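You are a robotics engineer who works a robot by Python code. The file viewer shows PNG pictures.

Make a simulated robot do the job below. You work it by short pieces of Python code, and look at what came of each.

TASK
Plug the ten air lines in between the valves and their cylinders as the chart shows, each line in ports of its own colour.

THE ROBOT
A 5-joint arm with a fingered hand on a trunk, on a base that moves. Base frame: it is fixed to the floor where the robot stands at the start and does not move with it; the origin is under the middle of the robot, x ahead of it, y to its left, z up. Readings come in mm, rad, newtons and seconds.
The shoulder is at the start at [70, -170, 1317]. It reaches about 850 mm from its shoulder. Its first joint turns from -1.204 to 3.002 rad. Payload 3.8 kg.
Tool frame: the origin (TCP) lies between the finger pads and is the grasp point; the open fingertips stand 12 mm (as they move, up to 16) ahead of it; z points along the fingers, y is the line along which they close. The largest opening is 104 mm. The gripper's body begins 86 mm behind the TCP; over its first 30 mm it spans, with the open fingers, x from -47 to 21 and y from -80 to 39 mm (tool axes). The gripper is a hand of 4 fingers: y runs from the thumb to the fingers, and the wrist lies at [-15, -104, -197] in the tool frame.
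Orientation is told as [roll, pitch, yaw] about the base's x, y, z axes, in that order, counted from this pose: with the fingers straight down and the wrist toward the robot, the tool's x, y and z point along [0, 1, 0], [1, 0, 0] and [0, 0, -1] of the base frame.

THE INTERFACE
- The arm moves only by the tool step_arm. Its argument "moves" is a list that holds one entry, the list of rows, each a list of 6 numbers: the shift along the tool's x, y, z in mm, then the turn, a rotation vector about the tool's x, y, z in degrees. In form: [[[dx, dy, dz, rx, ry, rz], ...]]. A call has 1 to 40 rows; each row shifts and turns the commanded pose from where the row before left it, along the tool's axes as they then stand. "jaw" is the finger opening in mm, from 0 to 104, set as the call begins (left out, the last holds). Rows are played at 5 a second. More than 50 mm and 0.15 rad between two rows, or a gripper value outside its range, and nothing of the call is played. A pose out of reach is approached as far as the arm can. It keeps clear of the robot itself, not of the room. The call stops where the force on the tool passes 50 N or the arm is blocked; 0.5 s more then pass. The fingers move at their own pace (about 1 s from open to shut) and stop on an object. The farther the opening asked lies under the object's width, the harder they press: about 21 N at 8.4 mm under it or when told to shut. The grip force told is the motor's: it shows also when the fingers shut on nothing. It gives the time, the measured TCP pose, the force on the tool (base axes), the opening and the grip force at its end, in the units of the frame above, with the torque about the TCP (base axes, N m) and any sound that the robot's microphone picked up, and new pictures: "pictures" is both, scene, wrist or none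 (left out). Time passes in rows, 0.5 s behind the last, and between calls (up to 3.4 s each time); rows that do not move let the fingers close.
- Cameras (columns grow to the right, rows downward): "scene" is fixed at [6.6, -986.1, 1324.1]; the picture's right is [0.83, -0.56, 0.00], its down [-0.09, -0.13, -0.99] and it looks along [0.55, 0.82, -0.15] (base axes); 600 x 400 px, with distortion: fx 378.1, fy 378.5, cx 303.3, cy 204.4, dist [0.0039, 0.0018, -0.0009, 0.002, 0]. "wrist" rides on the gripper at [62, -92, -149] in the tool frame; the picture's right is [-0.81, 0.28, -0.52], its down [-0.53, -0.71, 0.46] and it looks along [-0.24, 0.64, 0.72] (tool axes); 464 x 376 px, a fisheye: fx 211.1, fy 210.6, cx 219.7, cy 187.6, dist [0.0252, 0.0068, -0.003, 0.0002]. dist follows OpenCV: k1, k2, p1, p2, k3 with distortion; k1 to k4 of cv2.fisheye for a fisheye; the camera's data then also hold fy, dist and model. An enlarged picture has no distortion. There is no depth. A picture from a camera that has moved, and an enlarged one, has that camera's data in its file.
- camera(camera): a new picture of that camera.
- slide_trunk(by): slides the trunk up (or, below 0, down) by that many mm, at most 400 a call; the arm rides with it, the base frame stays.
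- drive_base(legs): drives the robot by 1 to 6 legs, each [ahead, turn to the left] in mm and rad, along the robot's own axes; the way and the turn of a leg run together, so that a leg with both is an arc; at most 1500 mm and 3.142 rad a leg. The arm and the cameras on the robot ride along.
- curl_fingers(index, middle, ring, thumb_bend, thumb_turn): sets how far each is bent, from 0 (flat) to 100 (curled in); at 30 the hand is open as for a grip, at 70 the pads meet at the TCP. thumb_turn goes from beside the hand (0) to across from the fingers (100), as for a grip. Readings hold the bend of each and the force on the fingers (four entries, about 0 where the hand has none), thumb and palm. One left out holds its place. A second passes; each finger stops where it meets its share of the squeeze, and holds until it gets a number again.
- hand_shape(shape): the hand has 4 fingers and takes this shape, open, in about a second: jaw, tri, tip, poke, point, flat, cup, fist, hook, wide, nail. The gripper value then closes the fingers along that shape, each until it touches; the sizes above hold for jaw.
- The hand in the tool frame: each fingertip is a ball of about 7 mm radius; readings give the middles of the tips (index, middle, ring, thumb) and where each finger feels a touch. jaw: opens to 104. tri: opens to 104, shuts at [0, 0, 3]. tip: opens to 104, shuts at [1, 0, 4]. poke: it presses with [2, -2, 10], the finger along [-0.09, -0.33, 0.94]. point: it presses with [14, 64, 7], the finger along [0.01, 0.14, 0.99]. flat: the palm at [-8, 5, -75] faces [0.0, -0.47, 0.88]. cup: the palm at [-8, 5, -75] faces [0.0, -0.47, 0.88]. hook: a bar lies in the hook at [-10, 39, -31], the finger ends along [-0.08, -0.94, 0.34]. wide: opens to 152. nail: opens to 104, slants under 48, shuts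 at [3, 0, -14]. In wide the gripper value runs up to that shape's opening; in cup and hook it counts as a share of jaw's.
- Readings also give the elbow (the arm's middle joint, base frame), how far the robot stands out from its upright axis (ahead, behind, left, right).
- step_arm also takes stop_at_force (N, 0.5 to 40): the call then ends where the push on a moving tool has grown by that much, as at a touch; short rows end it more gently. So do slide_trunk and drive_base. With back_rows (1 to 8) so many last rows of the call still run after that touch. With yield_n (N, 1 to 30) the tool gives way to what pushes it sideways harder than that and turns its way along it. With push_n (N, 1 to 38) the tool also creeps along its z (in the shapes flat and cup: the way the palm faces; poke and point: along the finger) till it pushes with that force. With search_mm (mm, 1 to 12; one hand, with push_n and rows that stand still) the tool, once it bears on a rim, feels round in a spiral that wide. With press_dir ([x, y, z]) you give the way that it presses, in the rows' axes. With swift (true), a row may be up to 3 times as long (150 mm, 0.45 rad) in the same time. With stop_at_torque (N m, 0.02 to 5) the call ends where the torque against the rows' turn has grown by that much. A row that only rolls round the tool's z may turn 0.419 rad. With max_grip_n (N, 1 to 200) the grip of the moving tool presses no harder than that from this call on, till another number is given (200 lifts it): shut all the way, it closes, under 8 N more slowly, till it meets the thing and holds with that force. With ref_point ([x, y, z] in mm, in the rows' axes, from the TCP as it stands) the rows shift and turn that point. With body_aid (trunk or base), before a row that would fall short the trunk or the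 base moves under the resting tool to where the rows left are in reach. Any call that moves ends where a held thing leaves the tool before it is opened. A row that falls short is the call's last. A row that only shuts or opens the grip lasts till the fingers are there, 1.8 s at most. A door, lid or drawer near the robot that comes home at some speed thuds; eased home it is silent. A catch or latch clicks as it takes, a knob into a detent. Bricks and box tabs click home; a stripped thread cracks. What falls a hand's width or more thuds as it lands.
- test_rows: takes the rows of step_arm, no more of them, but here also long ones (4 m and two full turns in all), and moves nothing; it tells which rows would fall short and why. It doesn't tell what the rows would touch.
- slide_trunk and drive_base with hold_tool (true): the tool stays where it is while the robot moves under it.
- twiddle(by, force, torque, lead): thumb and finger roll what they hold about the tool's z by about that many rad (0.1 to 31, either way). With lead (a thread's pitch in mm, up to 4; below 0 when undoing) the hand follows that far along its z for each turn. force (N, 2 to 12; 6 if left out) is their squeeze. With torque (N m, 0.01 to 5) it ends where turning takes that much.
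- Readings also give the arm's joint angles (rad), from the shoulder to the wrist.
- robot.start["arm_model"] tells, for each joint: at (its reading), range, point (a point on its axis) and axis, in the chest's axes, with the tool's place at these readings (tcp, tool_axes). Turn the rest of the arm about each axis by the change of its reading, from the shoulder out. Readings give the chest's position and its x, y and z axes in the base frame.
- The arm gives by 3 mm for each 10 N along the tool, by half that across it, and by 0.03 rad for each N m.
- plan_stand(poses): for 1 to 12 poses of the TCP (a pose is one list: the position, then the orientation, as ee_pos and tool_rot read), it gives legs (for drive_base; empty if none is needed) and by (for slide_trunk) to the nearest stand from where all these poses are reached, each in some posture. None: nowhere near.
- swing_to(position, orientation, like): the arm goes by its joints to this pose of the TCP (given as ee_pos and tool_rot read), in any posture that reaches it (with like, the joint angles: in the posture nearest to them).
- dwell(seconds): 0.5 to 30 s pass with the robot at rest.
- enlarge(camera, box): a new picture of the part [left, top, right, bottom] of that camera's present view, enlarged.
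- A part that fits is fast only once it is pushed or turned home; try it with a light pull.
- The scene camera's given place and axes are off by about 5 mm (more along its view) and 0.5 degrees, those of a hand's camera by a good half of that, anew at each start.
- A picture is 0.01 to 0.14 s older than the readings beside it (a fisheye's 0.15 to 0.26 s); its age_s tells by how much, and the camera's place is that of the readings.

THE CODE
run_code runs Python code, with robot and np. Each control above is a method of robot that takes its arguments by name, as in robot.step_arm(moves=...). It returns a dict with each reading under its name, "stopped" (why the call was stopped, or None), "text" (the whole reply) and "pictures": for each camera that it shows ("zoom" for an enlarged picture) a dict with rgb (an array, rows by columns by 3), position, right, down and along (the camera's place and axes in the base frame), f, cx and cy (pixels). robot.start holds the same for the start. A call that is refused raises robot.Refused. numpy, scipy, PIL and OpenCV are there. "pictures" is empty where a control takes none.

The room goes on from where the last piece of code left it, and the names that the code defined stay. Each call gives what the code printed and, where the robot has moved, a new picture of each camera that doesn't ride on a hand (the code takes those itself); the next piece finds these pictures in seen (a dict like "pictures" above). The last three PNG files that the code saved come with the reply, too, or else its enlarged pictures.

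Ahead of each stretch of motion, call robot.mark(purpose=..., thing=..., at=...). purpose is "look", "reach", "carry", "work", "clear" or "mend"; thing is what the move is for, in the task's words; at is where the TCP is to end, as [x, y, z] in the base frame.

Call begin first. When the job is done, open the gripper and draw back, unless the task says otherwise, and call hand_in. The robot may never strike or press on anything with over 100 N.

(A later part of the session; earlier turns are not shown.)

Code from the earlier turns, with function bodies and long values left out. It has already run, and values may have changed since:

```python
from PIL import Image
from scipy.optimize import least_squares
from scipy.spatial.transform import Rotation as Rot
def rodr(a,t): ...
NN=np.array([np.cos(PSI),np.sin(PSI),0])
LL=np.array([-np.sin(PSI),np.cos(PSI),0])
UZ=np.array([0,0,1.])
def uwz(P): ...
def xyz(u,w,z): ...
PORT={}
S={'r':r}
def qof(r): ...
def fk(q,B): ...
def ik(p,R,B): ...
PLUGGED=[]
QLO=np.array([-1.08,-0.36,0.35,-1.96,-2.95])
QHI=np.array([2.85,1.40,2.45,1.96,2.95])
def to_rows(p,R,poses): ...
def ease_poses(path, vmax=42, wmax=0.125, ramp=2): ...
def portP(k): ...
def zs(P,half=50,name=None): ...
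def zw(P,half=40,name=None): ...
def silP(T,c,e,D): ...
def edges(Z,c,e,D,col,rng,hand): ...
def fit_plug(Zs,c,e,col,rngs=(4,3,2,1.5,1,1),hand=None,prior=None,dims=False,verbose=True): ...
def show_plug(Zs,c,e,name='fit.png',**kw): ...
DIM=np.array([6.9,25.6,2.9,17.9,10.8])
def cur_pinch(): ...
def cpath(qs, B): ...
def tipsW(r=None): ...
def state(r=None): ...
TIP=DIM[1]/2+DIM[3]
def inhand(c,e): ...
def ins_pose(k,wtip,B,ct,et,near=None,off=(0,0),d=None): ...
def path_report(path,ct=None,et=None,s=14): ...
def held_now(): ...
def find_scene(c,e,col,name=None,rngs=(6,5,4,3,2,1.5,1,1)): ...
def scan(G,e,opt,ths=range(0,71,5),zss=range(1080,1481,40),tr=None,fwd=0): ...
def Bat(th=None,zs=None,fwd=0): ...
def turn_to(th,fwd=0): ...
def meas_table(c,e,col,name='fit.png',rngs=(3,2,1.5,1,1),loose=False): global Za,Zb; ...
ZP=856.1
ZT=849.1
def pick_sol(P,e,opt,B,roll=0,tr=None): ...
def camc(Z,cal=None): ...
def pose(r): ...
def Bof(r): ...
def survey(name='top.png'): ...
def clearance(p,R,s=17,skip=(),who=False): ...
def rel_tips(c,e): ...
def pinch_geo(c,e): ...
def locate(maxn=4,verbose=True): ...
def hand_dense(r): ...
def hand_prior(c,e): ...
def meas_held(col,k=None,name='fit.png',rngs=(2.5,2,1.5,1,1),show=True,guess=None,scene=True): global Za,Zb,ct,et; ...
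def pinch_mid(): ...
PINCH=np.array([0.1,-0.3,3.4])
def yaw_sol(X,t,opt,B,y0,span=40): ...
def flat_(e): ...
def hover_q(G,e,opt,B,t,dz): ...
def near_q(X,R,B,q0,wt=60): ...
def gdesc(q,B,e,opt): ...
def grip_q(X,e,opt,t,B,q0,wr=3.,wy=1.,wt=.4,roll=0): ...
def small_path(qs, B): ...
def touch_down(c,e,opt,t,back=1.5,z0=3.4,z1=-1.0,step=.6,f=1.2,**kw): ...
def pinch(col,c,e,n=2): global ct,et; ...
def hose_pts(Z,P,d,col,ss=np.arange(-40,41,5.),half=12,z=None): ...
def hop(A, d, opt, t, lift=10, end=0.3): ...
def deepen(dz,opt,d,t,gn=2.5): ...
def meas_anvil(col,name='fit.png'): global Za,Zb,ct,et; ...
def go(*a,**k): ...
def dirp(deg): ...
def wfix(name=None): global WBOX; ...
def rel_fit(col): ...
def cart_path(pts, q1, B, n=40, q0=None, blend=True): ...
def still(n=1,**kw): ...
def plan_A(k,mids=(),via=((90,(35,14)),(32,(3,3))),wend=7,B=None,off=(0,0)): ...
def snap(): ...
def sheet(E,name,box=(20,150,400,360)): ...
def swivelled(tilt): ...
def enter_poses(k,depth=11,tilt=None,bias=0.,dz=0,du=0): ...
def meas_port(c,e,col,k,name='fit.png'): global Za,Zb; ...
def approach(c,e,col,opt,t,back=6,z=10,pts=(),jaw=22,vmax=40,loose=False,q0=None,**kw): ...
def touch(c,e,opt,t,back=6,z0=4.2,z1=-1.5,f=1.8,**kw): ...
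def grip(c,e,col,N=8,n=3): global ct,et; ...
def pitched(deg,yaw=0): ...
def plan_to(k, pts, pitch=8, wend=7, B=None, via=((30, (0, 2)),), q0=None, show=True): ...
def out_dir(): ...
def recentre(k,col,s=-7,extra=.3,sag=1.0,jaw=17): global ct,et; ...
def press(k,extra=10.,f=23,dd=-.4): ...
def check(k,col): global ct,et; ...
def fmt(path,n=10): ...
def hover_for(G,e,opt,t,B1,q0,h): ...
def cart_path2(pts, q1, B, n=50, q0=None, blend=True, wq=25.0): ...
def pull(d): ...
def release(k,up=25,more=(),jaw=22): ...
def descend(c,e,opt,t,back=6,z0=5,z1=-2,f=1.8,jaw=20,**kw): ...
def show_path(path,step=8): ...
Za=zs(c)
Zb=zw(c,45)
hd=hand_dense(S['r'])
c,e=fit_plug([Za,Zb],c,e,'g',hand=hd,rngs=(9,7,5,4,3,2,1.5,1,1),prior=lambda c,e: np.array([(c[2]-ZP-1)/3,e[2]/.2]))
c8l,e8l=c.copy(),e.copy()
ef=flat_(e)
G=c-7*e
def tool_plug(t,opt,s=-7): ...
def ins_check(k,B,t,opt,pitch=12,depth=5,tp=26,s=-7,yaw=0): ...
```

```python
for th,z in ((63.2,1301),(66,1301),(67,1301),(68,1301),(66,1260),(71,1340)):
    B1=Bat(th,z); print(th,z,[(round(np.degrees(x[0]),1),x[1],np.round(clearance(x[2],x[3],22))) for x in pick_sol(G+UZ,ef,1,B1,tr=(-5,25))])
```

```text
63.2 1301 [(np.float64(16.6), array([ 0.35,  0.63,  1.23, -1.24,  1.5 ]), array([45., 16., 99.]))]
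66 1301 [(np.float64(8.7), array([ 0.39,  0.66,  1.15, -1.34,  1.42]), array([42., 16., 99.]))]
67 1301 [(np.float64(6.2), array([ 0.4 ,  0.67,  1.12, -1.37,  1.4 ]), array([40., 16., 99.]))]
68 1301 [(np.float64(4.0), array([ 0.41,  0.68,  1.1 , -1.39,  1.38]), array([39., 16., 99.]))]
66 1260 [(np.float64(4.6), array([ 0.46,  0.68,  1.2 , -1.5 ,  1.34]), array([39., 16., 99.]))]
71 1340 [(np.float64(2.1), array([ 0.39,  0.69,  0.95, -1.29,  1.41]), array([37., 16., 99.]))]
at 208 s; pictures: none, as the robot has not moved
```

```python
robot.mark(purpose='mend',thing='green air line to Clamp A',at=[float(x) for x in G])
r=turn_to(67.4); locate(); B=Bof(S['r']); Gf=c8l+20*ef; Gf[2]=ZP
s=pick_sol(G+UZ,ef,1,B,tr=(-5,25)); print([(np.degrees(x[0]),x[1]) for x in s]); qp=s[0][1]; Rp=s[0][3]
qf=near_q(Gf+5*UZ,Rp,B,qp); print(qf,gdesc(qf,B,ef,1))
path=cart_path([Gf+24*UZ],qf,B); path_report(path,s=20); fmt(path,6)
r=go(ease_poses(path,vmax=25,wmax=.14),jaw=19,max_grip_n=200); locate(); c,e=meas_table(c8l,e8l,'g',loose=True); print(rel_tips(c,flat_(e)))
```

```text
t 210.0 stop: None uwz [323.71  59.85 902.92] F(u,w,z) [0.18 0.68 0.2 ] w 0.0 gf 14.8 q [ 0.45  0.65  1.18 -1.52  2.55] zs 1302.0 {}
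   B [29.109, -16.057, 1.178, 1297.667]
   locate ['Ab', 'Ag', 'Bb', 'Bg'] corr(u,w,z) [-1.08  0.48  1.27] res 0.05 read- [2.  0.9 0.8] fk- [0.9 1.6 3.1]
[(np.float64(4.825355651909875), array([ 0.41,  0.68,  1.11, -1.39,  1.39]))]
[ 0.52  0.65  0.98 -1.32  1.33] {'yaw': 1.0, 'roll': -2.2, 't': 6.2}
min clr wall 29 table 19 plugs 99
    [[324, 58, 902], [324, 61, 896], [323, 63, 890], [323, 64, 883], [323, 65, 877], [323, 65, 871], [323, 65, 864], [323, 65, 861]]
t 212.6 stop: None uwz [323.54  65.58 864.4 ] F(u,w,z) [ 0.59 -0.16 -0.2 ] w 18.0 gf 0.2 q [ 0.52  0.65  0.99 -1.33  1.33] zs 1302.1 {}
   err(u,w,z) [ 1.48  1.14 -0.06] deg [-0.07  0.07 -0.08] 11 rows
   locate ['Ab', 'Bb', '1b', '2b'] corr(u,w,z) [-2.36 -0.7   1.26] res 0.03 read- [2. 2. 1.] fk- [1.3 1.9 2.9]
  fit c [760.16 230.23 857.78] uwz [306.46  75.18 857.78] e(u,w,z) [0.874, -0.482, -0.062] n [42, 32] med 0.1 sd [0.64 0.74 1.37 0.89 1.56]
[[ 19.41 -17.91   2.74]
 [ 18.67  15.96   4.48]]
at 213 s; pictures: scene, fit.png
```

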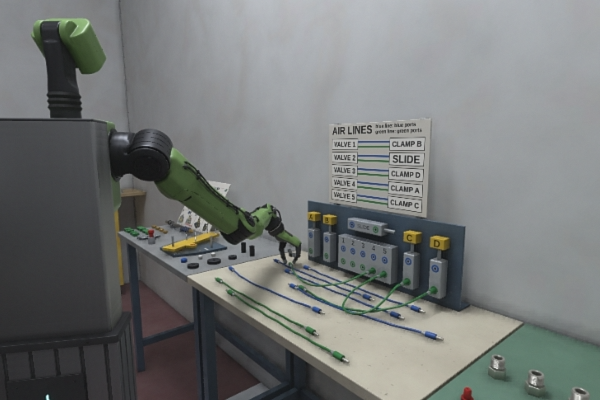

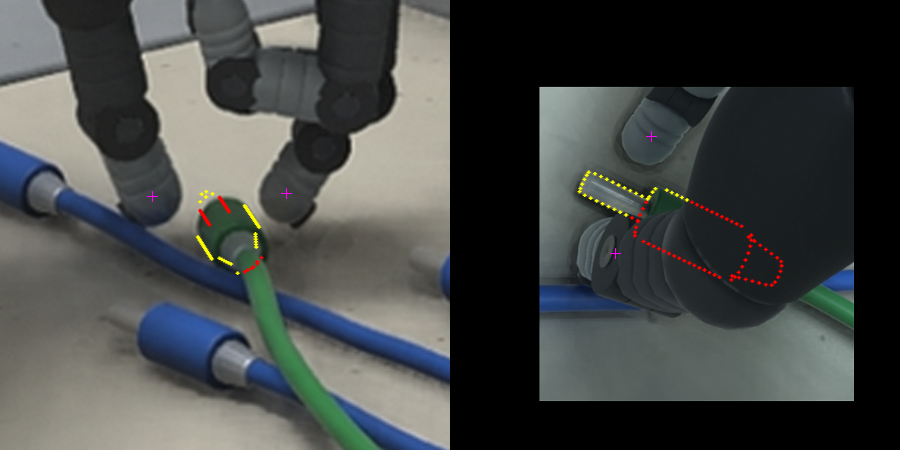

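```python
c,e=c8l.copy(),e8l.copy(); B=Bof(S['r']); q=qof(S['r']); qs=[]
for z in np.arange(3.5,-2.6,-.7): q=grip_q(Gf+z*UZ,ef,1,5,B,q,wt=.8); qs.append(q)
print(gdesc(q,B,ef,1))
r=go(small_path(qs,B),stop_at_force=1.8); state(); locate(); print(rel_tips(c,ef).round(1)); zt=cur_pinch()[2]; print(zt-ZP)
```

```text
{'yaw': 2.2, 'roll': -0.5, 't': 8.9}
t 214.7 stop: stopped in row 7: the force on the tool changed by as much as was asked; the commanded pose now lies on the row's line, as far along as the tool got uwz [323.62  62.31 860.28] F(u,w,z) [0.97 0.6  0.3 ] w 18.4 gf 0.1 q [ 0.47  0.66  1.02 -1.28  1.37] zs 1302.0 {}
   err(u,w,z) [ 1.65 -2.27  2.94] deg [-0.41  0.09 -0.2 ] 9 rows
   tips [1.0, 16.3, 4.5] [0.1, -17.6, 4.0] ff [0.4, 0.0, 0.0, 0.0, 0.0, 0.0] bend [62.0, 93.0, 95.0, 63.0, 100.0] touch [[-4.9, 16.9, 10.8], None, None, None] T [-0.01, 0.0, 0.02]
   locate ['Ab', 'Bb', '1b', '2b'] corr(u,w,z) [-2.63  0.26  0.74] res 0.04 read- [2.3 2.5 2.7] fk- [0.5 1.9 2.6]
[[ 22.  -18.6  -0.1]
 [ 19.8  15.2   0.6]]
1.4513652242634407
at 215 s; pictures: scene, 774_zoom.png, 775_zoom.png, 776_zoom.png
```

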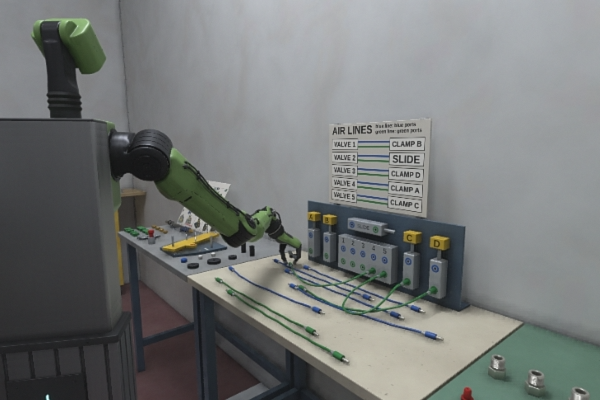

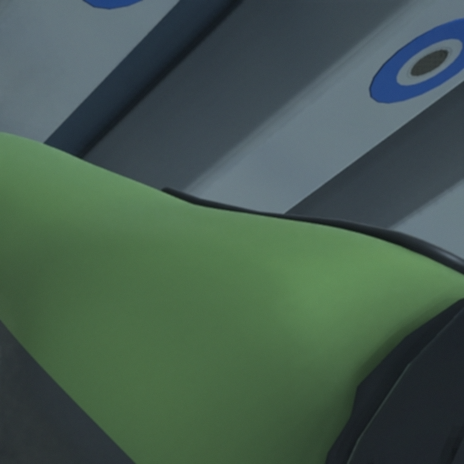

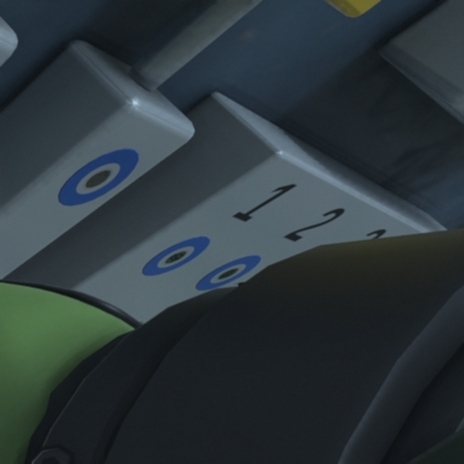

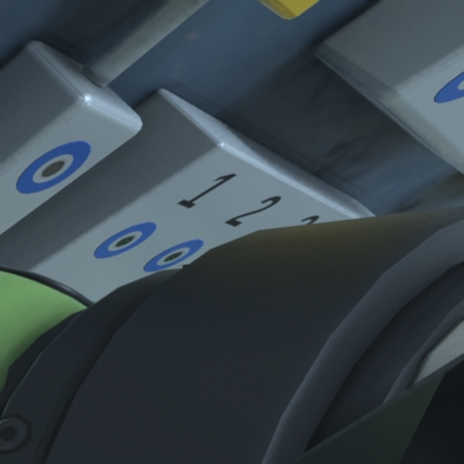

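```python
B=Bof(S['r']); Pa=cur_pinch(); X=c-6*ef; X[2]=zt+.4; q=qof(S['r']); qs=[]
for f in (.12,.35,.6,.85,1): 
    Xi=Pa+(X-Pa)*f; Xi[2]=zt+.7*(f<1)+.3*(f==1); Xi+=np.cross(UZ,ef)*1.7*(1-f)*min(1,f*4); q=grip_q(Xi,ef,1,5,B,q,wt=.8); qs.append(q)
print(gdesc(q,B,ef,1))
r=go(small_path(qs,B),stop_at_force=4); state(); locate(); c,e=meas_table(c,e,'g',loose=True); print(rel_tips(c,e).round(1))
```

```text
{'yaw': 0.0, 'roll': -0.0, 't': 5.1}
t 216.3 stop: None uwz [300.82  77.95 861.66] F(u,w,z) [-0.1   0.01  2.5 ] w 18.2 gf 0.0 q [ 0.4   0.68  1.12 -1.37  1.39] zs 1302.1 {}
   err(u,w,z) [1.12 0.37 0.43] deg [ 0.14 -0.42  0.44] 5 rows
   tips [1.0, 16.3, 4.5] [0.1, -17.6, 4.0] ff [0.4, 0.0, 0.1, 0.1, 0.0, 0.0] bend [62.0, 93.0, 95.0, 63.0, 100.0] touch [[3.3, 17.8, 13.3], None, None, None] T [-0.03, -0.01, 0.01]
   locate ['Ab', 'Ag', 'Bb', '1b'] corr(u,w,z) [-1.23 -0.46 -0.43] res 0.05 read- [1.7 2.6 1.7] fk- [0.7 2.3 2.7]
  fit c [760.72 228.93 856.28] uwz [305.12  74.76 856.28] e(u,w,z) [0.835, -0.533, -0.141] n [39, 60] med 0.12 sd [0.37 0.37 0.78 0.48 0.78]
[[ -3.8 -16.7  -0.1]
 [ -6.5  17.1  -0.2]]
at 217 s; pictures: scene, fit.png
```

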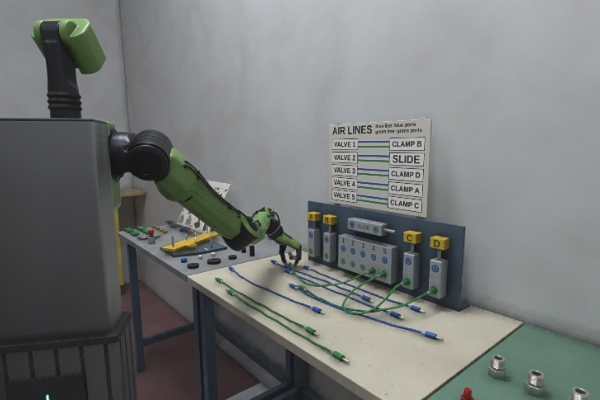

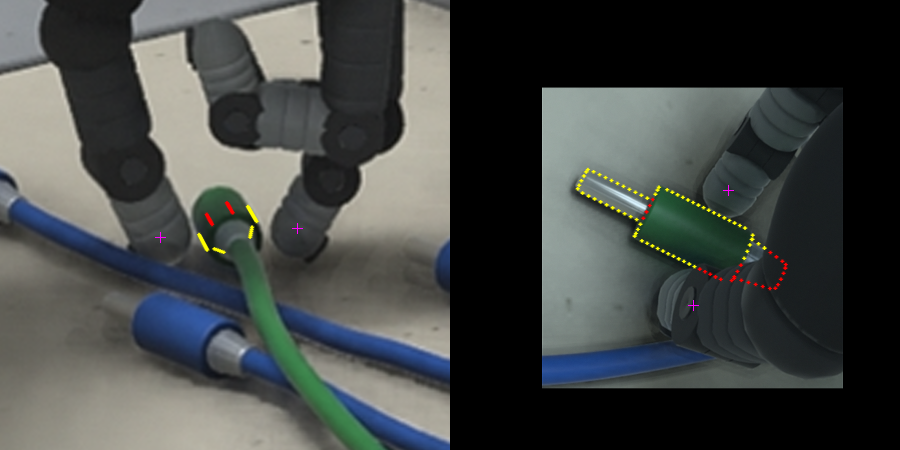

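```python
e=ef*np.cos(.05)-UZ*np.sin(.05); c,e=grip(c,e,'g',N=200,n=4); print(rel_tips(c,e).round(1))
```

```text
t 217.9 stop: None uwz [300.66  77.92 861.62] F(u,w,z) [-0.61  0.87  1.  ] w 5.1 gf 21.4 q [ 0.4   0.68  1.12 -1.37  1.39] zs 1302.1 {}
   tips [2.4, 9.1, 3.0] [0.0, -13.3, 3.0] ff [20.5, 0.1, 0.0, 0.0, 20.1, 0.1] bend [66.0, 98.0, 100.0, 66.0, 100.0] touch [[0.7, 6.7, 4.7], None, None, [-0.2, -7.7, 2.9]] T [-0.01, -0.01, -0.01]
   locate ['Ab', 'Ag', 'Bb', '1b'] corr(u,w,z) [-1.48 -0.31 -0.32] res 0.05 read- [1.8 2.8 1.8] fk- [0.6 2.4 2.5]
   GRIP NOT YET BUILT
  fit c [760.7  229.32 855.56] uwz [305.51  74.74 855.56] e(u,w,z) [0.878, -0.467, -0.108] n [18, 47] med 0.04 sd [0.27 0.24 0.43 0.48 0.7 ]
   s,y,d [-5.55  1.82  2.11] tilt 11.7
[[-4.7 -9.4  2.4]
 [-6.4 13.1  1.9]]
at 218 s; pictures: scene, fit.png
```

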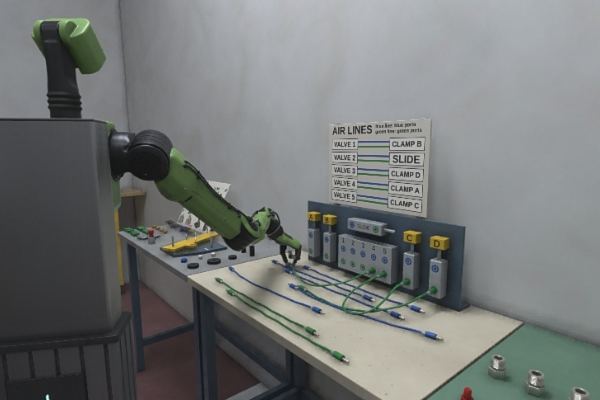

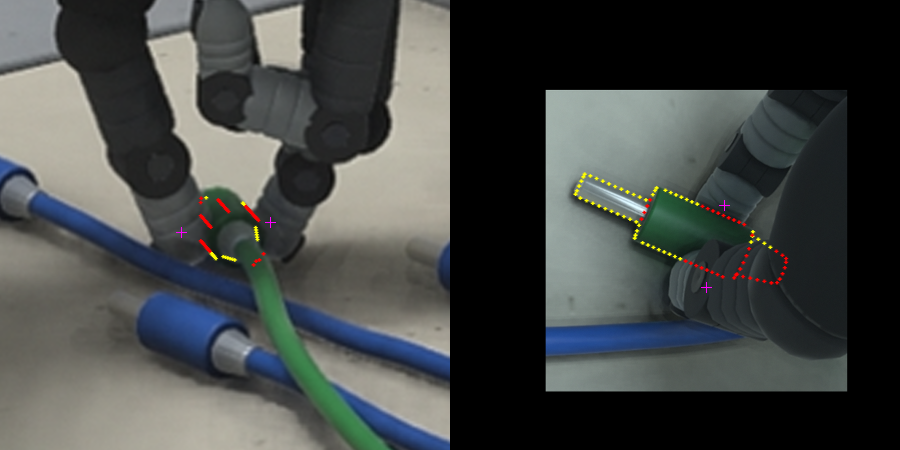

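```python
c,e=meas_held('g',None,scene=False,show=False)
path=plan_to('Ag',[(297,78,872),(278,68,892)],pitch=11,via=((18,(2,0)),)); show_path(path,12)
ps=ease_poses(path,vmax=30,wmax=.14); print(len(ps))
robot.mark(purpose='carry',thing='green air line to Clamp A',at=[float(x) for x in xyz(270,20,906.4)])
r=go(ps); state(); locate(); c,e=meas_held('g','Ag',rngs=(5,4,3,2,1.5,1,1),scene=False)
```

```text
fit c [760.05 229.62 856.47] uwz [305.87  75.35 856.47] e(u,w,z) [0.83, -0.52, -0.202] n [20, 42] med 0.08 sd [0.54 0.51 0.95 0.69 0.88]
   tilt 17.3 off-axis deg 59.4 pinch s,y,d [-5.63  0.72  0.67] TIP both [331.35  59.38 850.27] wrist only [331.98  59.87 851.07]
   roll 14 [ 0.5   0.71  1.04 -1.59  2.42]
[[332, 60, 851], [330, 59, 860], [326, 55, 870], [317, 49, 879], [305, 42, 888], [294, 35, 895], [283, 27, 902], [275, 19, 906], [270, 11, 907]]
min clr wall 35 table 16 plugs 99 tip w min 7 z min 851
     [300.  78. 858.] yaw -31 pitch -12 roll 0 [ 0.4   0.68  1.12 -1.37  1.39] [40. 16. 99.]
     [297.  78. 872.] yaw -38 pitch -9 roll 0 [ 0.4   0.69  1.17 -1.44  1.51] [43. 30. 99.]
     [288.  75. 883.] yaw -52 pitch -2 roll -2 [ 0.39  0.7   1.2  -1.53  1.78] [50. 41. 99.]
     [278.  68. 892.] yaw -70 pitch 5 roll -6 [ 0.41  0.71  1.18 -1.6   2.1 ] [56. 48. 99.]
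     [271.  56. 898.] yaw -84 pitch 10 roll -11 [ 0.45  0.71  1.12 -1.62  2.35] [47. 51. 99.]
     [268.  43. 898.] yaw -90 pitch 11 roll -13 [ 0.5   0.71  1.04 -1.59  2.42] [35. 50. 99.]
11
t 220.7 stop: None uwz [270.41  46.85 897.35] F(u,w,z) [-0.07 -0.6  -1.3 ] w 3.8 gf 21.0 q [ 0.5   0.71  1.04 -1.59  2.42] zs 1302.0 {}
   err(u,w,z) [ 3.08  1.93 -3.71] deg [ 0.01  0.2  -0.19] 11 rows
   tips [0.7, 10.5, 5.2] [-2.1, -12.0, 2.5] ff [21.5, 0.0, 0.1, 0.0, 21.4, 0.0] bend [66.0, 100.0, 100.0, 67.0, 100.0] touch [[1.4, 6.1, 4.7], None, None, [-0.8, -7.8, 2.1]] T [-0.01, -0.01, -0.01]
   locate ['Ab', 'Ag', 'Bb', 'Bg'] corr(u,w,z) [-2.58 -0.42  1.88] res 0.06 read- [1.8 1.3 1.6] fk- [1.4 2.1 3.5]
  fit c [799.64 198.01 896.19] uwz [270.13  39.46 896.19] e(u,w,z) [0.203, -0.924, 0.323] n [1, 53] med 0.04 sd [0.15 0.18 0.59 0.4  1.03]
   tilt 12.6 off-axis deg 21.5 pinch s,y,d [-5.68  0.97  1.33] TIP both [ 6.68 11.08 -0.34] wrist only [ 6.79 10.96 -0.02]
at 221 s; pictures: scene, fit.png
```

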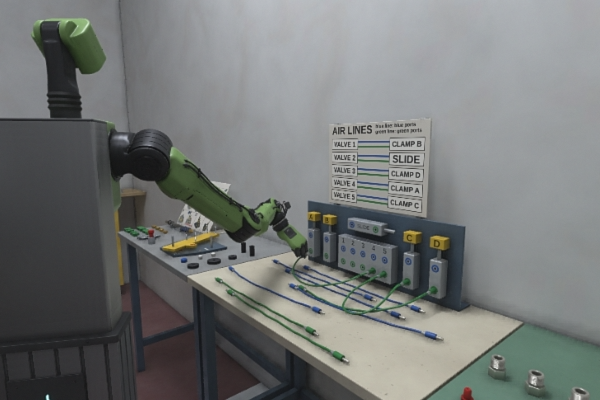

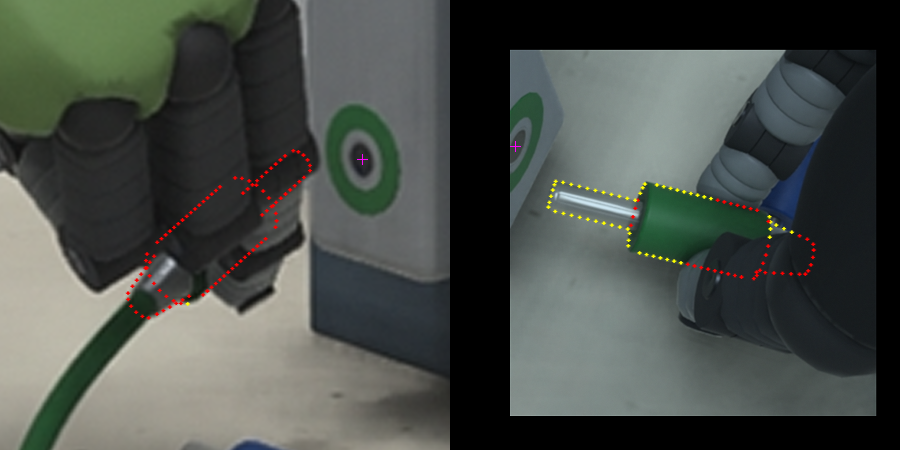

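```python
Za=zs(c,14); Zb=zw(c+10*e,33); show_plug([Za,Zb],c,e,name='fit.png',size=600,hand=None,half_mm=38,extra=[portP('Ag')])
print(DIM)
Image.fromarray(Za['rgb']).resize((1200,800),Image.LANCZOS).save('a.png')
```

```text
[ 6.9 25.6  2.9 17.9 10.8]
at 221 s; pictures: fit.png, a.png
```

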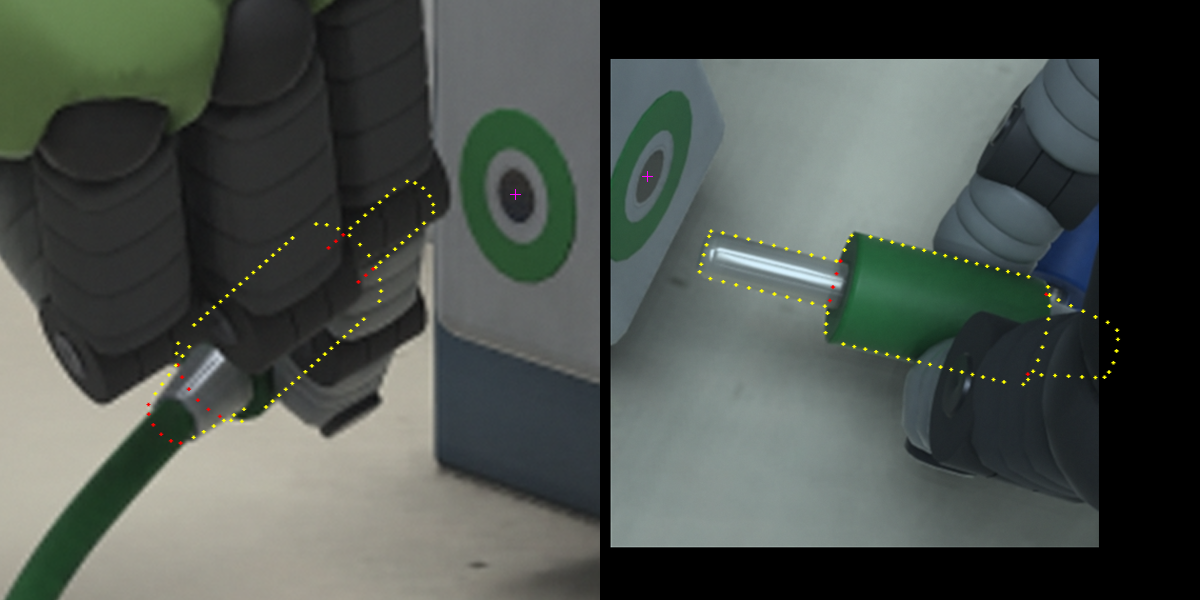

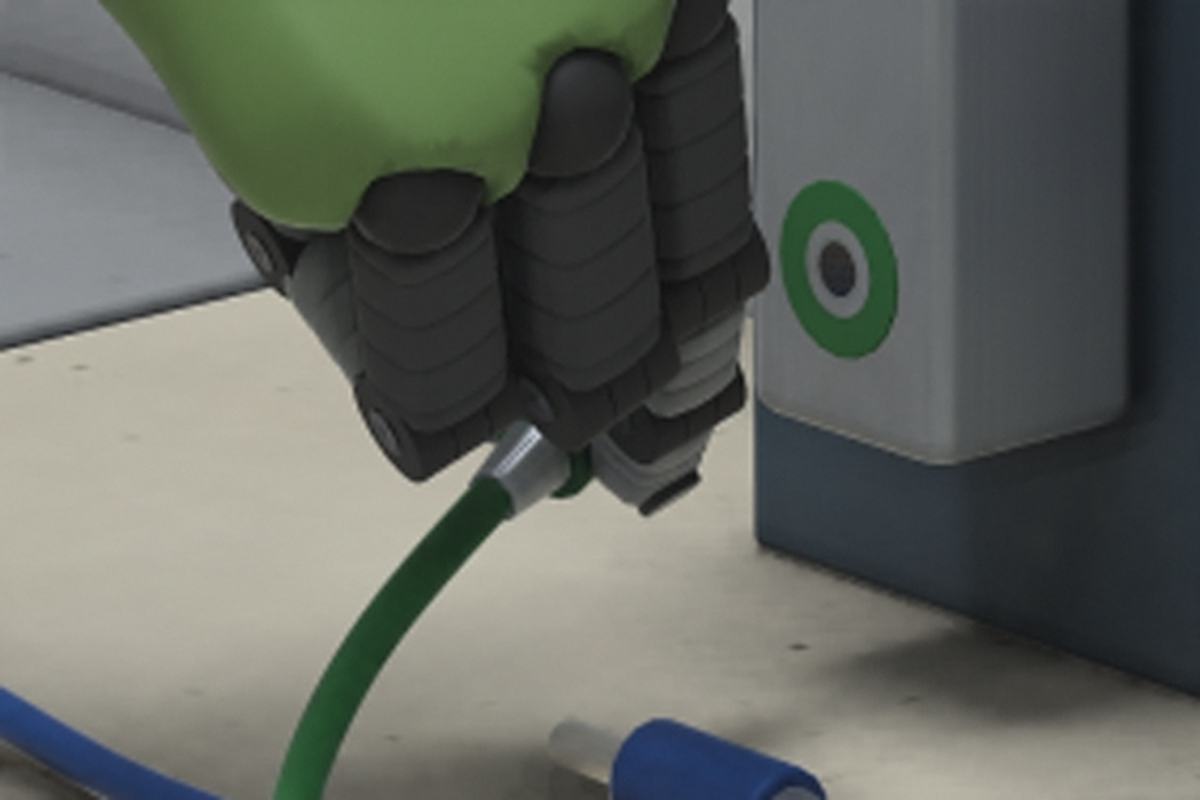

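```python
Ch,rh=hand_dense(S['r'])
for k_ in (1,.8,.6):
    c2,e2=fit_plug([Za,Zb],c,e,'g',hand=(Ch,rh*k_),rngs=(2.5,2,1.5,1,1),prior=hand_prior); print(k_,uwz(c2+e2*TIP)-[270,0,906.4],inhand(c2,e2)[1])
show_plug([Za,Zb],c2,e2,name='fit.png',size=600,hand=(Ch,rh*.6),half_mm=38,extra=[portP('Ag')])
```

```text
  fit c [799.3  197.64 895.44] uwz [269.8   39.83 895.44] e(u,w,z) [0.174, -0.966, 0.19] n [6, 50] med 0.08 sd [0.13 0.12 0.24 0.23 0.41]
1 [ 5.14 10.16 -5.14] [ 0.93 -0.14  0.33]
  fit c [799.21 197.62 895.4 ] uwz [269.79  39.93 895.4 ] e(u,w,z) [0.169, -0.969, 0.178] n [12, 56] med 0.09 sd [0.13 0.09 0.17 0.19 0.34]
0.8 [ 4.97 10.17 -5.52] [ 0.93 -0.14  0.34]
  fit c [799.6  198.14 896.65] uwz [270.27  39.47 896.65] e(u,w,z) [0.196, -0.937, 0.289] n [14, 60] med 0.02 sd [0.09 0.07 0.15 0.15 0.27]
0.6 [ 6.28 10.71 -0.87] [ 0.95 -0.19  0.24]
at 221 s; pictures: fit.png
```

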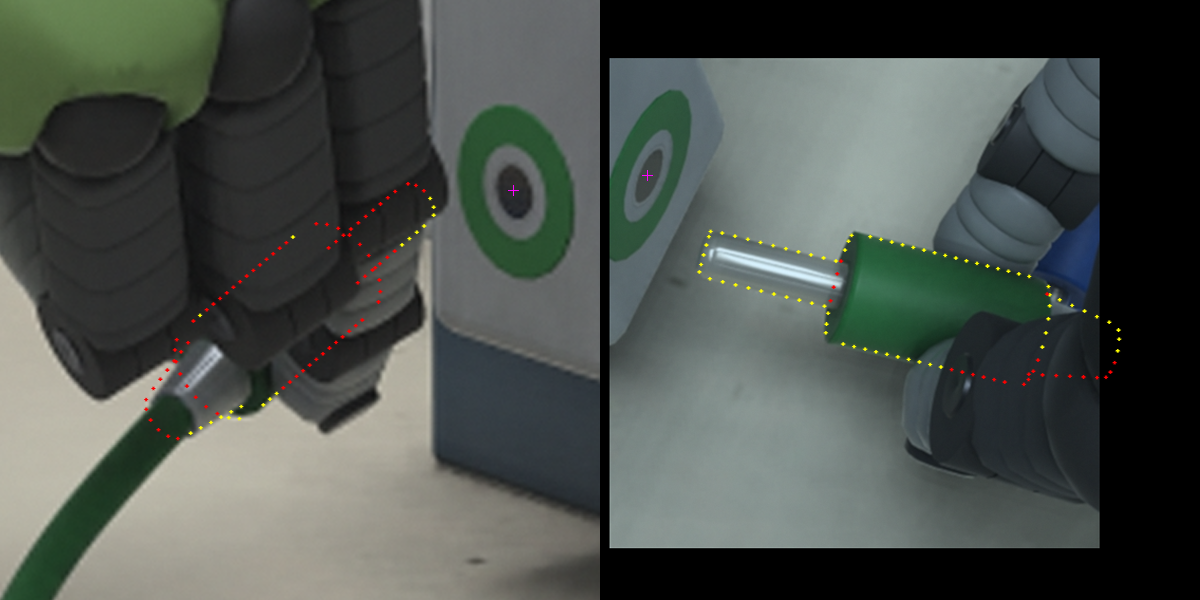

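```python
def hand_prior2(c,e):
    tw=tipsW(); a=tw[0]-tw[1]; a/=np.linalg.norm(a); return np.array([(pinch_geo(c,e)[1]-0.4)/.4,(e@a)/.3])
ct,et=inhand(c2,e2)
def aim(k,w=5,pitch=9,yaw=2,vmax=12):
    B=Bof(S['r']); x=ins_pose(k,w,B,ct,et,d=pitched(pitch,yaw)); path=cpath([qof(S['r']),x[1]],B); print('   roll',round(np.degrees(x[0])),x[1]); path_report(path,ct,et)
    r=go(ease_poses(path,vmax=vmax,wmax=.09,ramp=1)); state(); locate(); return r
def meas2(col,k,name='fit.png',rngs=(3,2.5,2,1.5,1,1),shr=.65):
    global ct,et,Za,Zb
    c,e=held_now(); Za=zs(c,14); Zb=zw(c+8*e,36); Ch,rh=hand_dense(S['r']); off=np.array([PORT[k][0],0,PORT[k][1]])
    c1,e1=fit_plug([Zb],c,e,col,hand=(Ch,rh*.9),rngs=rngs,prior=hand_prior2,verbose=False)
    c2,e2=fit_plug([Za,Zb],c1,e1,col,hand=(Ch,rh*shr),rngs=(2,1.5,1,1),prior=hand_prior2); ct,et=inhand(c2,e2)
    print('   et',et,'off-axis',round(float(np.degrees(np.arccos(e2@NN))),1),'s,y,d',np.round(pinch_geo(c2,e2),1),'TIP both',uwz(c2+e2*TIP)-off,'wrist only',uwz(c1+e1*TIP)-off)
    show_plug([Za,Zb],c2,e2,name=name,size=600,hand=(Ch,rh*shr),half_mm=40,extra=[portP(k)]); return c2,e2
r=aim('Ag'); c,e=meas2('g','Ag')
```

```text
roll 14 [ 0.73  0.69  0.74 -1.63  2.41]
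[[276, 11, 906], [275, 9, 906], [273, 7, 906], [272, 6, 906], [271, 5, 906], [271, 4, 906], [270, 4, 906], [270, 4, 906]]
min clr wall 31 table 48 plugs 99 tip w min 4 z min 906
t 222.0 stop: None uwz [271.48  41.31 905.11] F(u,w,z) [-0.1  -0.89 -0.2 ] w 3.8 gf 20.5 q [ 0.73  0.69  0.74 -1.63  2.41] zs 1302.0 {}
   err(u,w,z) [ 4.33 -0.72 -0.21] deg [ 0.13 -0.07  0.1 ] 4 rows
   tips [0.7, 10.5, 5.2] [-2.1, -12.0, 2.5] ff [21.4, 0.0, 0.0, 0.0, 21.3, 0.0] bend [66.0, 100.0, 100.0, 67.0, 100.0] touch [[1.2, 5.8, 4.0], None, None, [-1.0, -8.4, 3.1]] T [-0.01, -0.01, 0.04]
   locate ['Ab', 'Ag', 'Bb', 'Bg'] corr(u,w,z) [-3.97  0.13  1.09] res 0.04 read- [2.1 1.6 2.6] fk- [2.1 1.5 4. ]
  fit c [804.77 196.39 901.51] uwz [267.96  34.53 901.51] e(u,w,z) [-0.039, -0.998, 0.053] n [25, 62] med 0.1 sd [0.11 0.08 0.2  0.16 0.29]
   et [ 0.94 -0.09  0.32] off-axis 3.8 s,y,d [-6.   1.3  1.2] TIP both [-2.94  3.89 -3.31] wrist only [-2.8   3.64 -2.58]
at 226 s; pictures: scene, fit.png
```

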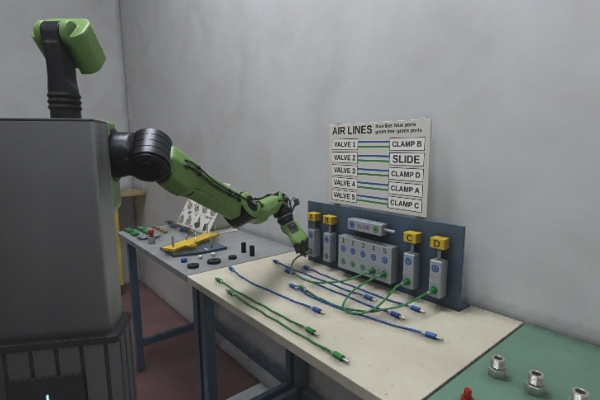

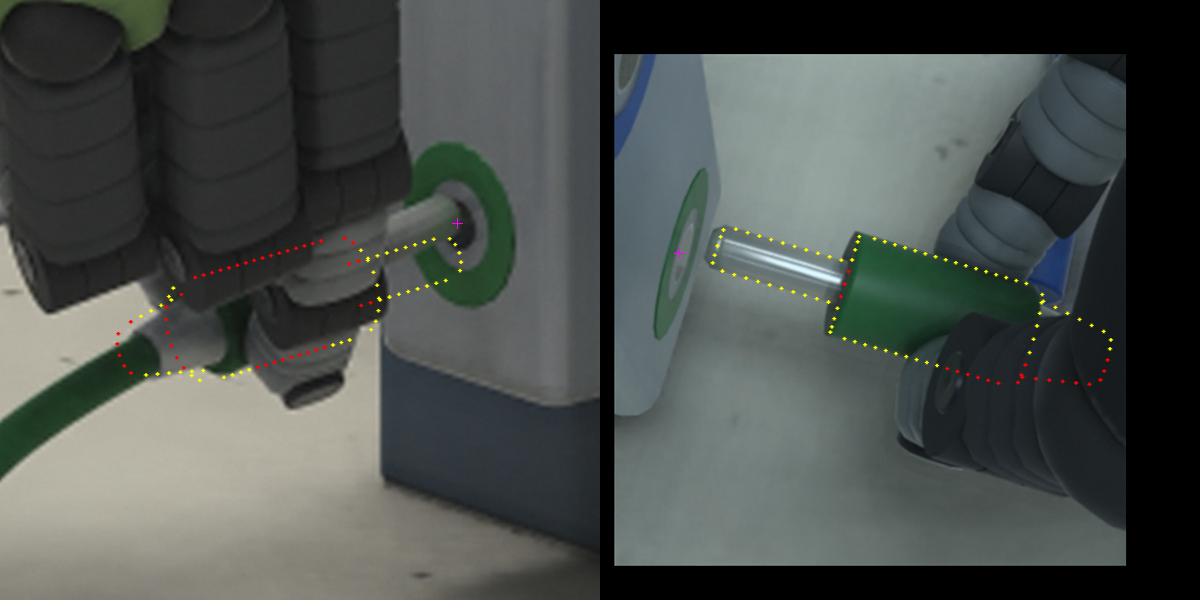

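```python
def meas3(col,k,name='fit.png',shr=.75,pitches=(-8,-4,0,4,8)):
    # several starts along the wrist camera's blind direction; keep the one that the scene picture bears out best
    global ct,et,Za,Zb
    c,e=held_now(); Za=zs(c,14); Zb=zw(c+8*e,36); Ch,rh=hand_dense(S['r']); off=np.array([PORT[k][0],0,PORT[k][1]]); hd=(Ch,rh*shr)
    c1,e1=fit_plug([Zb],c,e,col,hand=(Ch,rh*.9),rngs=(5,4,3,2,1.5,1),prior=hand_prior2,verbose=False)
    X=c1+e1*pinch_geo(c1,e1)[0]; v=camc(Zb)[0]-X; v-=e1*(v@e1); v/=np.linalg.norm(v); best=None
    for a in pitches:
        e0=e1*np.cos(np.radians(a))+v*np.sin(np.radians(a)); c0=X+e0*((c1-X)@e1)
        c2,e2=fit_plug([Za,Zb],c0,e0,col,hand=hd,rngs=(1.5,1,1),prior=hand_prior2,verbose=False); sc=[]
        for Z in (Za,Zb):
            E=edges(Z,c2,e2,DIM,col,1,hd)
            if E is None or not len(E[0]): sc.append(0); continue
            d=((silP(E[0],c2,e2,DIM)[0]-E[1])*E[2]).sum(1); sc.append(float(np.exp(-.5*(d/.25)**2).sum()))
        print('     start',a,'tip',uwz(c2+e2*TIP)-off,'score',np.round(sc,1))
        if best is None or sum(sc)>best[0]: best=(sum(sc),c2,e2)
    _,c2,e2=best; ct,et=inhand(c2,e2)
    print('   et',et,'e',np.round([e2@LL,-e2@NN,e2[2]],3),'off-axis',round(float(np.degrees(np.arccos(e2@NN))),1),'s,y,d',np.round(pinch_geo(c2,e2),1),'TIP',uwz(c2+e2*TIP)-off)
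    show_plug([Za,Zb],c2,e2,name=name,size=600,hand=hd,half_mm=40,extra=[portP(k)]); return c2,e2
c,e=meas3('g','Ag',pitches=(-8,-4,0,4,8,12))
```

```text
start -8 tip [-2.29  4.61 -6.85] score [ 6.4 50. ]
     start -4 tip [-1.79  4.59 -5.09] score [ 8.6 50.6]
     start 0 tip [-1.32  3.96 -3.34] score [ 9.4 50.8]
     start 4 tip [-0.55  4.29 -0.52] score [14.4 48.1]
     start 8 tip [0.05 4.01 1.99] score [20.5 48. ]
     start 12 tip [0.64 4.97 4.06] score [ 8.  47.6]
   et [ 0.96 -0.18  0.22] e [ 0.02 -0.98  0.17] off-axis 10.0 s,y,d [-6.3  0.2  0.7] TIP [0.05 4.01 1.99]
at 230 s; pictures: fit.png
```

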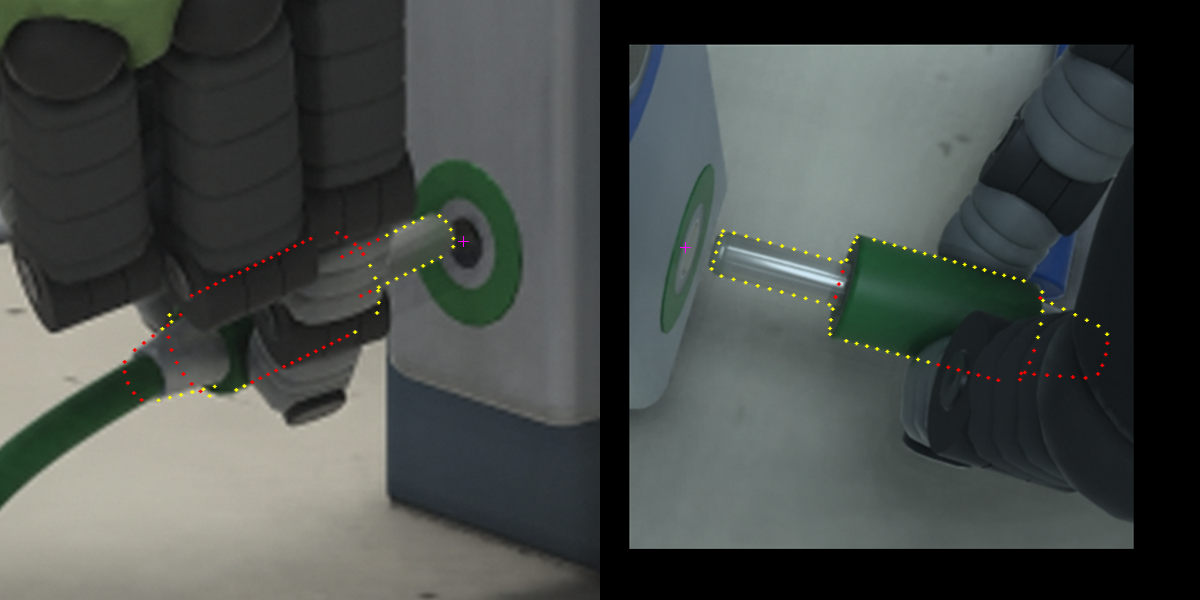

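```python
ps=enter_poses('Ag',depth=10,tilt=17,du=.4); B=Bof(S['r']); print([ik(p,R,B)[0] for p,R in ps[-2:]],clearance(*ps[-1],10))
robot.mark(purpose='work',thing='green air line into Clamp A',at=[float(x) for x in xyz(270,18,906.4)])
r=go(ps,stop_at_force=5); state(); locate(); ct,et=swivelled(16); c,e=meas_port(*held_now(),'g','Ag'); ct,et=inhand(c,e); print(np.round(pinch_geo(c,e),1),et)
```

```text
Traceback (most recent call last):
  File "code169", line 1, in <module>
    ps=enter_poses('Ag',depth=10,tilt=17,du=.4); B=Bof(S['r']); print([ik(p,R,B)[0] for p,R in ps[-2:]],clearance(*ps[-1],10))
  File "code129", line 12, in enter_poses
    return [sol(*x)[2:] for x in L]
            ~~~^^^^
  File "code129", line 9, in sol
    d=e+(NN-e)*f; d=d/np.linalg.norm(d); a,b=swivelled(t0+(tilt-t0)*f); s=axis_sol(X-dz*UZ-du*LL,d,a+b*TIP,b,B); s.sort(key=lambda x:Rot.from_matrix(x[3]@R.T).magnitude()); return s[0]
                                                                                                                                                                                    ~^^^
IndexError: list index out of range
at 230 s; pictures: none, as the robot has not moved
```

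```python
def near_q2(X,pt,R,B,q0,wt=60):
    def res(q):
        p2,R2=fk(q,B); return np.r_[(p2+R2@pt-X)*5,wt*Rot.from_matrix(R2@R.T).as_rotvec()]
    return least_squares(res,np.clip(q0,QLO+1e-3,QHI-1e-3),bounds=(QLO,QHI)).x
def enter2(k,depth=10,du=0,dz=0,turn=.5):
    # tip to the mouth, then the pinch onto the axis; the hand takes the share 'turn' of the straightening
    B=Bof(S['r']); c,e=held_now(); s0=pinch_geo(c,e)[0]; L=TIP-s0; T0=c+e*TIP+du*LL+dz*UZ; P=portP(k); p,R=pose(S['r']); q=qof(S['r']); qs=[]
    tp=ct+et*TIP; gp=ct+et*s0; M=P-NN*2.2; n=max(1,int(np.ceil(np.linalg.norm(M-T0)/4.8))); o=du*LL+dz*UZ
    for X in [T0+(M-T0)*(i+1)/n for i in range(n)]+[P+NN*.6]: q=near_q2(X-o,tp,R,B,q); qs.append(q)
    ax=np.cross(e,NN); ang=np.arcsin(np.linalg.norm(ax)); ax/=np.linalg.norm(ax)
    for dep,f in ((3.3,.4),(6,.85),(6+(depth-6)/2,1),(depth,1)):
        d=rodr(ax,ang*f)@e; q=near_q2(P+NN*dep-d*L,gp,rodr(ax,ang*f*turn)@R,B,q); qs.append(q)
    ps=small_path(qs,B); print('   end q',q,'clr',np.round(clearance(*ps[-1],10)),clearance(*ps[-1],10,who=True),'hand tilt',round(np.degrees(np.arcsin(ps[-1][1][:,2]@NN)),1)); return ps
ps=enter2('Ag',depth=10,du=.4,turn=0); print(np.round(to_rows(*pose(S['r']),ps),1))
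robot.mark(purpose='work',thing='green air line into Clamp A',at=[float(x) for x in xyz(270,18,906.4)])
r=go(ps,stop_at_force=5); state(); locate(); c,e=meas_port(portP('Ag')-NN*22,NN,'g','Ag'); ct,et=inhand(c,e); print(np.round(pinch_geo(c,e),1),et)
```

```text
end q [ 0.79  0.71  0.66 -1.57  2.38] clr [18. 59. 99.] (6, 1, 0) hand tilt 22.2
[[ 1.1  0.8  2.4  0.2 -0.2 -0. ]
 [ 2.6 -0.2  1.1  0.4 -0.   0. ]
 [ 2.9 -1.6 -1.3  0.3  0.   0. ]
 [ 3.2 -1.3 -1.6  0.3  0.   0. ]
 [ 2.1 -0.6 -0.1  0.3  0.   0. ]
 [ 1.8 -0.2  0.8  0.3  0.   0. ]]
t 233.2 stop: stopped in row 6: the force on the tool changed by as much as was asked; the commanded pose now lies on the row's line, as far along as the tool got uwz [270.43  31.09 908.89] F(u,w,z) [-0.22 -0.18 -0.5 ] w 4.1 gf 21.1 q [ 0.78  0.7   0.67 -1.58  2.38] zs 1302.0 {}
   err(u,w,z) [ 2.46  3.05 -1.7 ] deg [-0.54  0.4  -0.08] 6 rows
   tips [1.2, 10.4, 4.5] [-1.0, -12.5, 3.1] ff [22.4, 0.0, 0.1, 0.1, 21.3, 0.0] bend [66.0, 100.0, 100.0, 67.0, 100.0] touch [[1.0, 6.1, 3.9], None, None, [0.7, -8.5, 3.6]] T [0.0, 0.01, 0.0]
   locate ['Ab'] corr(u,w,z) [-1.86 -0.24  1.79] res 0.01 read- [ 2.3  0.7 -0.9] fk- [1.8 0.9 2.2]
  fit c [815.8  199.71 905.83] uwz [270.06  23.2  905.83] e(u,w,z) [-0.008, -1.0, 0.022] n [12, 41] med 0.02 sd [0.1  0.09 0.15 0.27 0.29]
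   depth 7.5 off-axis 1.4 tips [[-6.0, -10.8, -1.6], [-6.1, 11.2, 5.4]]
[-6.1  0.8  1.8] [ 0.93 -0.11  0.35]
at 233 s; pictures: scene, fit.png
```

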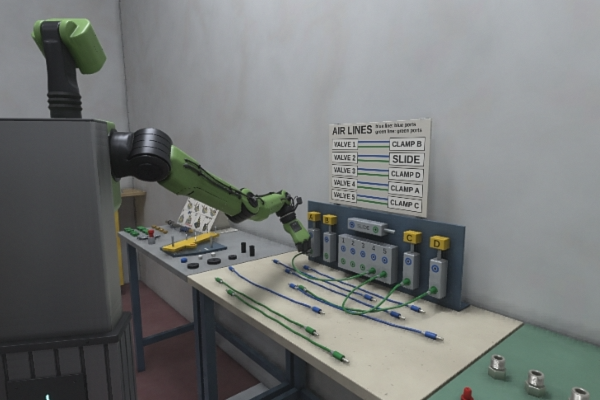

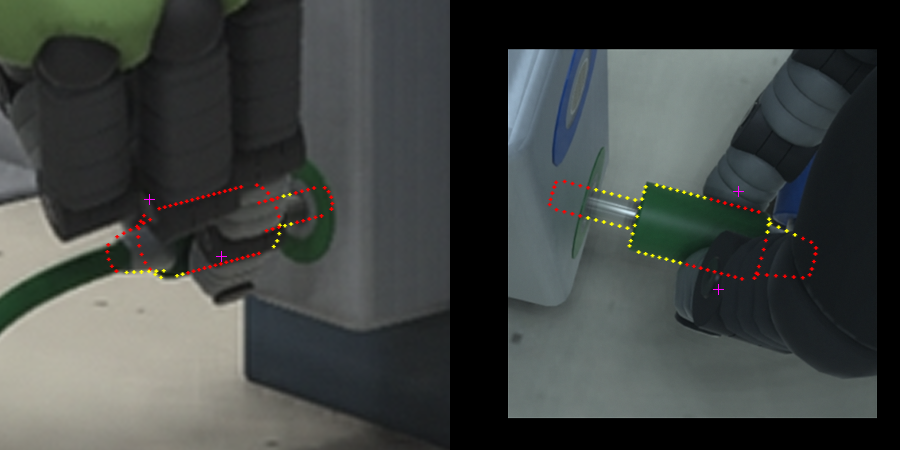

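```python
def press2(k,extra=10.,f=23,bias=None,close=False):
    c,e=held_now(); s0,y0,d0=pinch_geo(c,e); B=Bof(S['r']); R=pose(S['r'])[1]; q=qof(S['r']); gp=ct+et*s0; qs=[]
    o=out_dir(); o=o-NN*(o@NN); o/=np.linalg.norm(o); bias=(np.clip(d0,-2,2.5) if bias is None else bias); X=c+e*s0
    if close: X=X+o*(d0+.3); q=near_q2(X,gp,R,B,q); qs=[q]*4; bias=d0+.3
    lat=portP(k)+o*bias-X; lat-=NN*(lat@NN); dist=uwz(c)[1]-12.3+extra; n=int(np.ceil(dist/3.6))
    for i in range(n): q=near_q2(X+NN*dist*(i+1)/n+lat*min(1,2*(i+1)/n),gp,R,B,q); qs.append(q)
    ps=small_path(qs,B); print('   end q',q,'clr',np.round(clearance(*ps[-3],10)),clearance(*ps[-3],10,who=True))
    r=go(ps,stop_at_force=f,**(dict(jaw=0,max_grip_n=200) if close else {})); state(); return r
def check2(k,col,name='fit.png'):
    F=-np.array(S['r']['contact_force'])@NN; d=max(F,0)*.55+4.5; B=Bof(S['r']); R=pose(S['r'])[1]; Pa=cur_pinch(); q=qof(S['r']); qs=[]
    for f in (.4,.8,1): q=near_q(Pa-NN*d*f,R,B,q); qs.append(q)
    r=go(small_path(qs,B)); state(); locate(); c,e=meas_port(portP(k)-12.5*NN,NN,col,k,name); return r
r=press2('Ag',bias=1.5)
if r.get('heard')=='snap': r=check2('Ag','g')
```

```text
end q [ 0.86  0.72  0.51 -1.44  2.34] clr [ 7. 58. 99.] (6, 1, 0)
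t 234.8 stop: None uwz [271.75  16.12 910.75] F(u,w,z) [-1.8 17.5 -0.7] w 4.2 gf 21.1 q [ 0.86  0.71  0.51 -1.45  2.34] zs 1301.3 {'heard': 'snap'}
   err(u,w,z) [3.55 6.01 0.87] deg [-0.12  0.18 -0.42] 6 rows
   tips [1.0, 10.6, 4.9] [-4.2, -10.8, 2.2] ff [22.8, 0.0, 0.0, 0.0, 21.5, 0.0] bend [65.0, 100.0, 100.0, 67.0, 100.0] touch [[0.2, 6.4, 4.1], None, None, [-3.2, -7.2, 3.5]] T [-0.03, 0.14, -0.07]
t 235.6 stop: None uwz [269.96  19.56 908.9 ] F(u,w,z) [ 0.52 -7.2  -0.9 ] w 4.4 gf 21.2 q [ 0.79  0.71  0.64 -1.53  2.38] zs 1300.4 {}
   err(u,w,z) [ -1.94 -10.66  -1.91] deg [ 0.58 -0.84  0.43] 3 rows
   tips [1.0, 10.0, 5.2] [-1.5, -11.8, 3.5] ff [22.1, 0.1, 0.0, 0.0, 21.7, 0.0] bend [66.0, 100.0, 100.0, 67.0, 100.0] touch [[1.4, 6.9, 4.0], None, None, [-1.7, -6.7, 2.6]] T [-0.02, -0.01, 0.02]
   locate [] corr(u,w,z) [-0.58 -2.03  2.51] res None read- [ 1.1 -0.4  0.6] fk- [ 1.  -0.   1.9]
  fit c [827.21 201.66 906.03] uwz [270.75  11.64 906.03] e(u,w,z) [-0.024, -0.999, 0.038] n [7, 18] med 0.09 sd [0.17 0.16 0.27 0.62 0.74]
   depth 19.0 off-axis 2.6 tips [[-3.7, -9.9, -1.8], [-4.8, 10.9, 5.5]]
at 236 s; pictures: scene, fit.png
```

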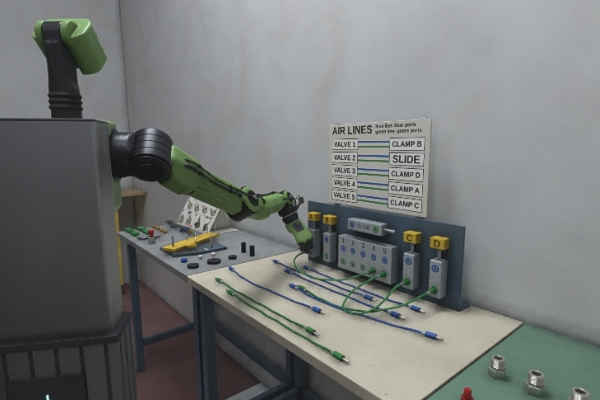

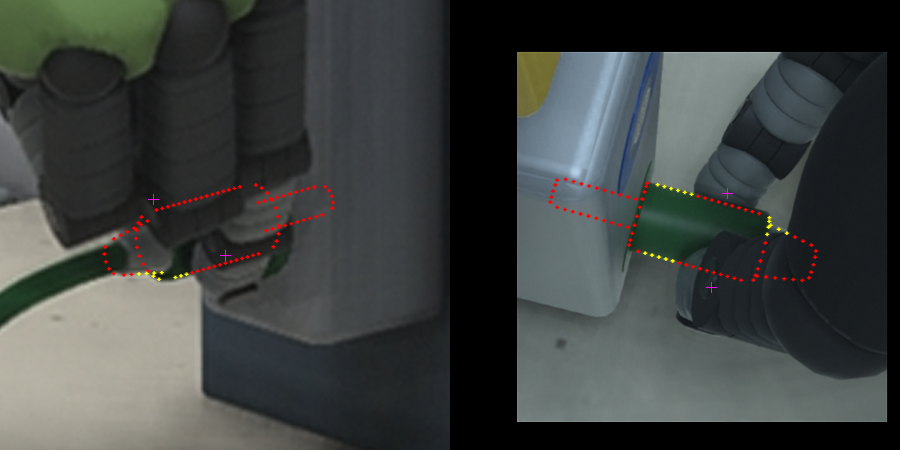

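```python
PLUGGED.append('Ag'); Zs=survey()
c4l,e4l,Z=find_scene(xyz(92,195,ZP),dirp(-5),'g',name='fit.png'); c5l,e5l,Z=find_scene(xyz(124,209,ZP),dirp(-5),'b'); Za=zs(xyz(90,190,ZP),32,'a.png')
```

```text
fit c [663.27  -0.58 856.08] uwz [ 87.62 196.7  856.08] e(u,w,z) [0.993, -0.12, -0.012] n [58] med 0.04 sd [0.44 0.7  0.3  0.33 0.27]
  fit c [647.04  29.37 856.05] uwz [119.16 209.55 856.05] e(u,w,z) [0.995, -0.103, -0.014] n [71] med 0.1 sd [0.43 0.73 0.31 0.34 0.27]
at 236 s; pictures: top.png, fit.png, a.png
```

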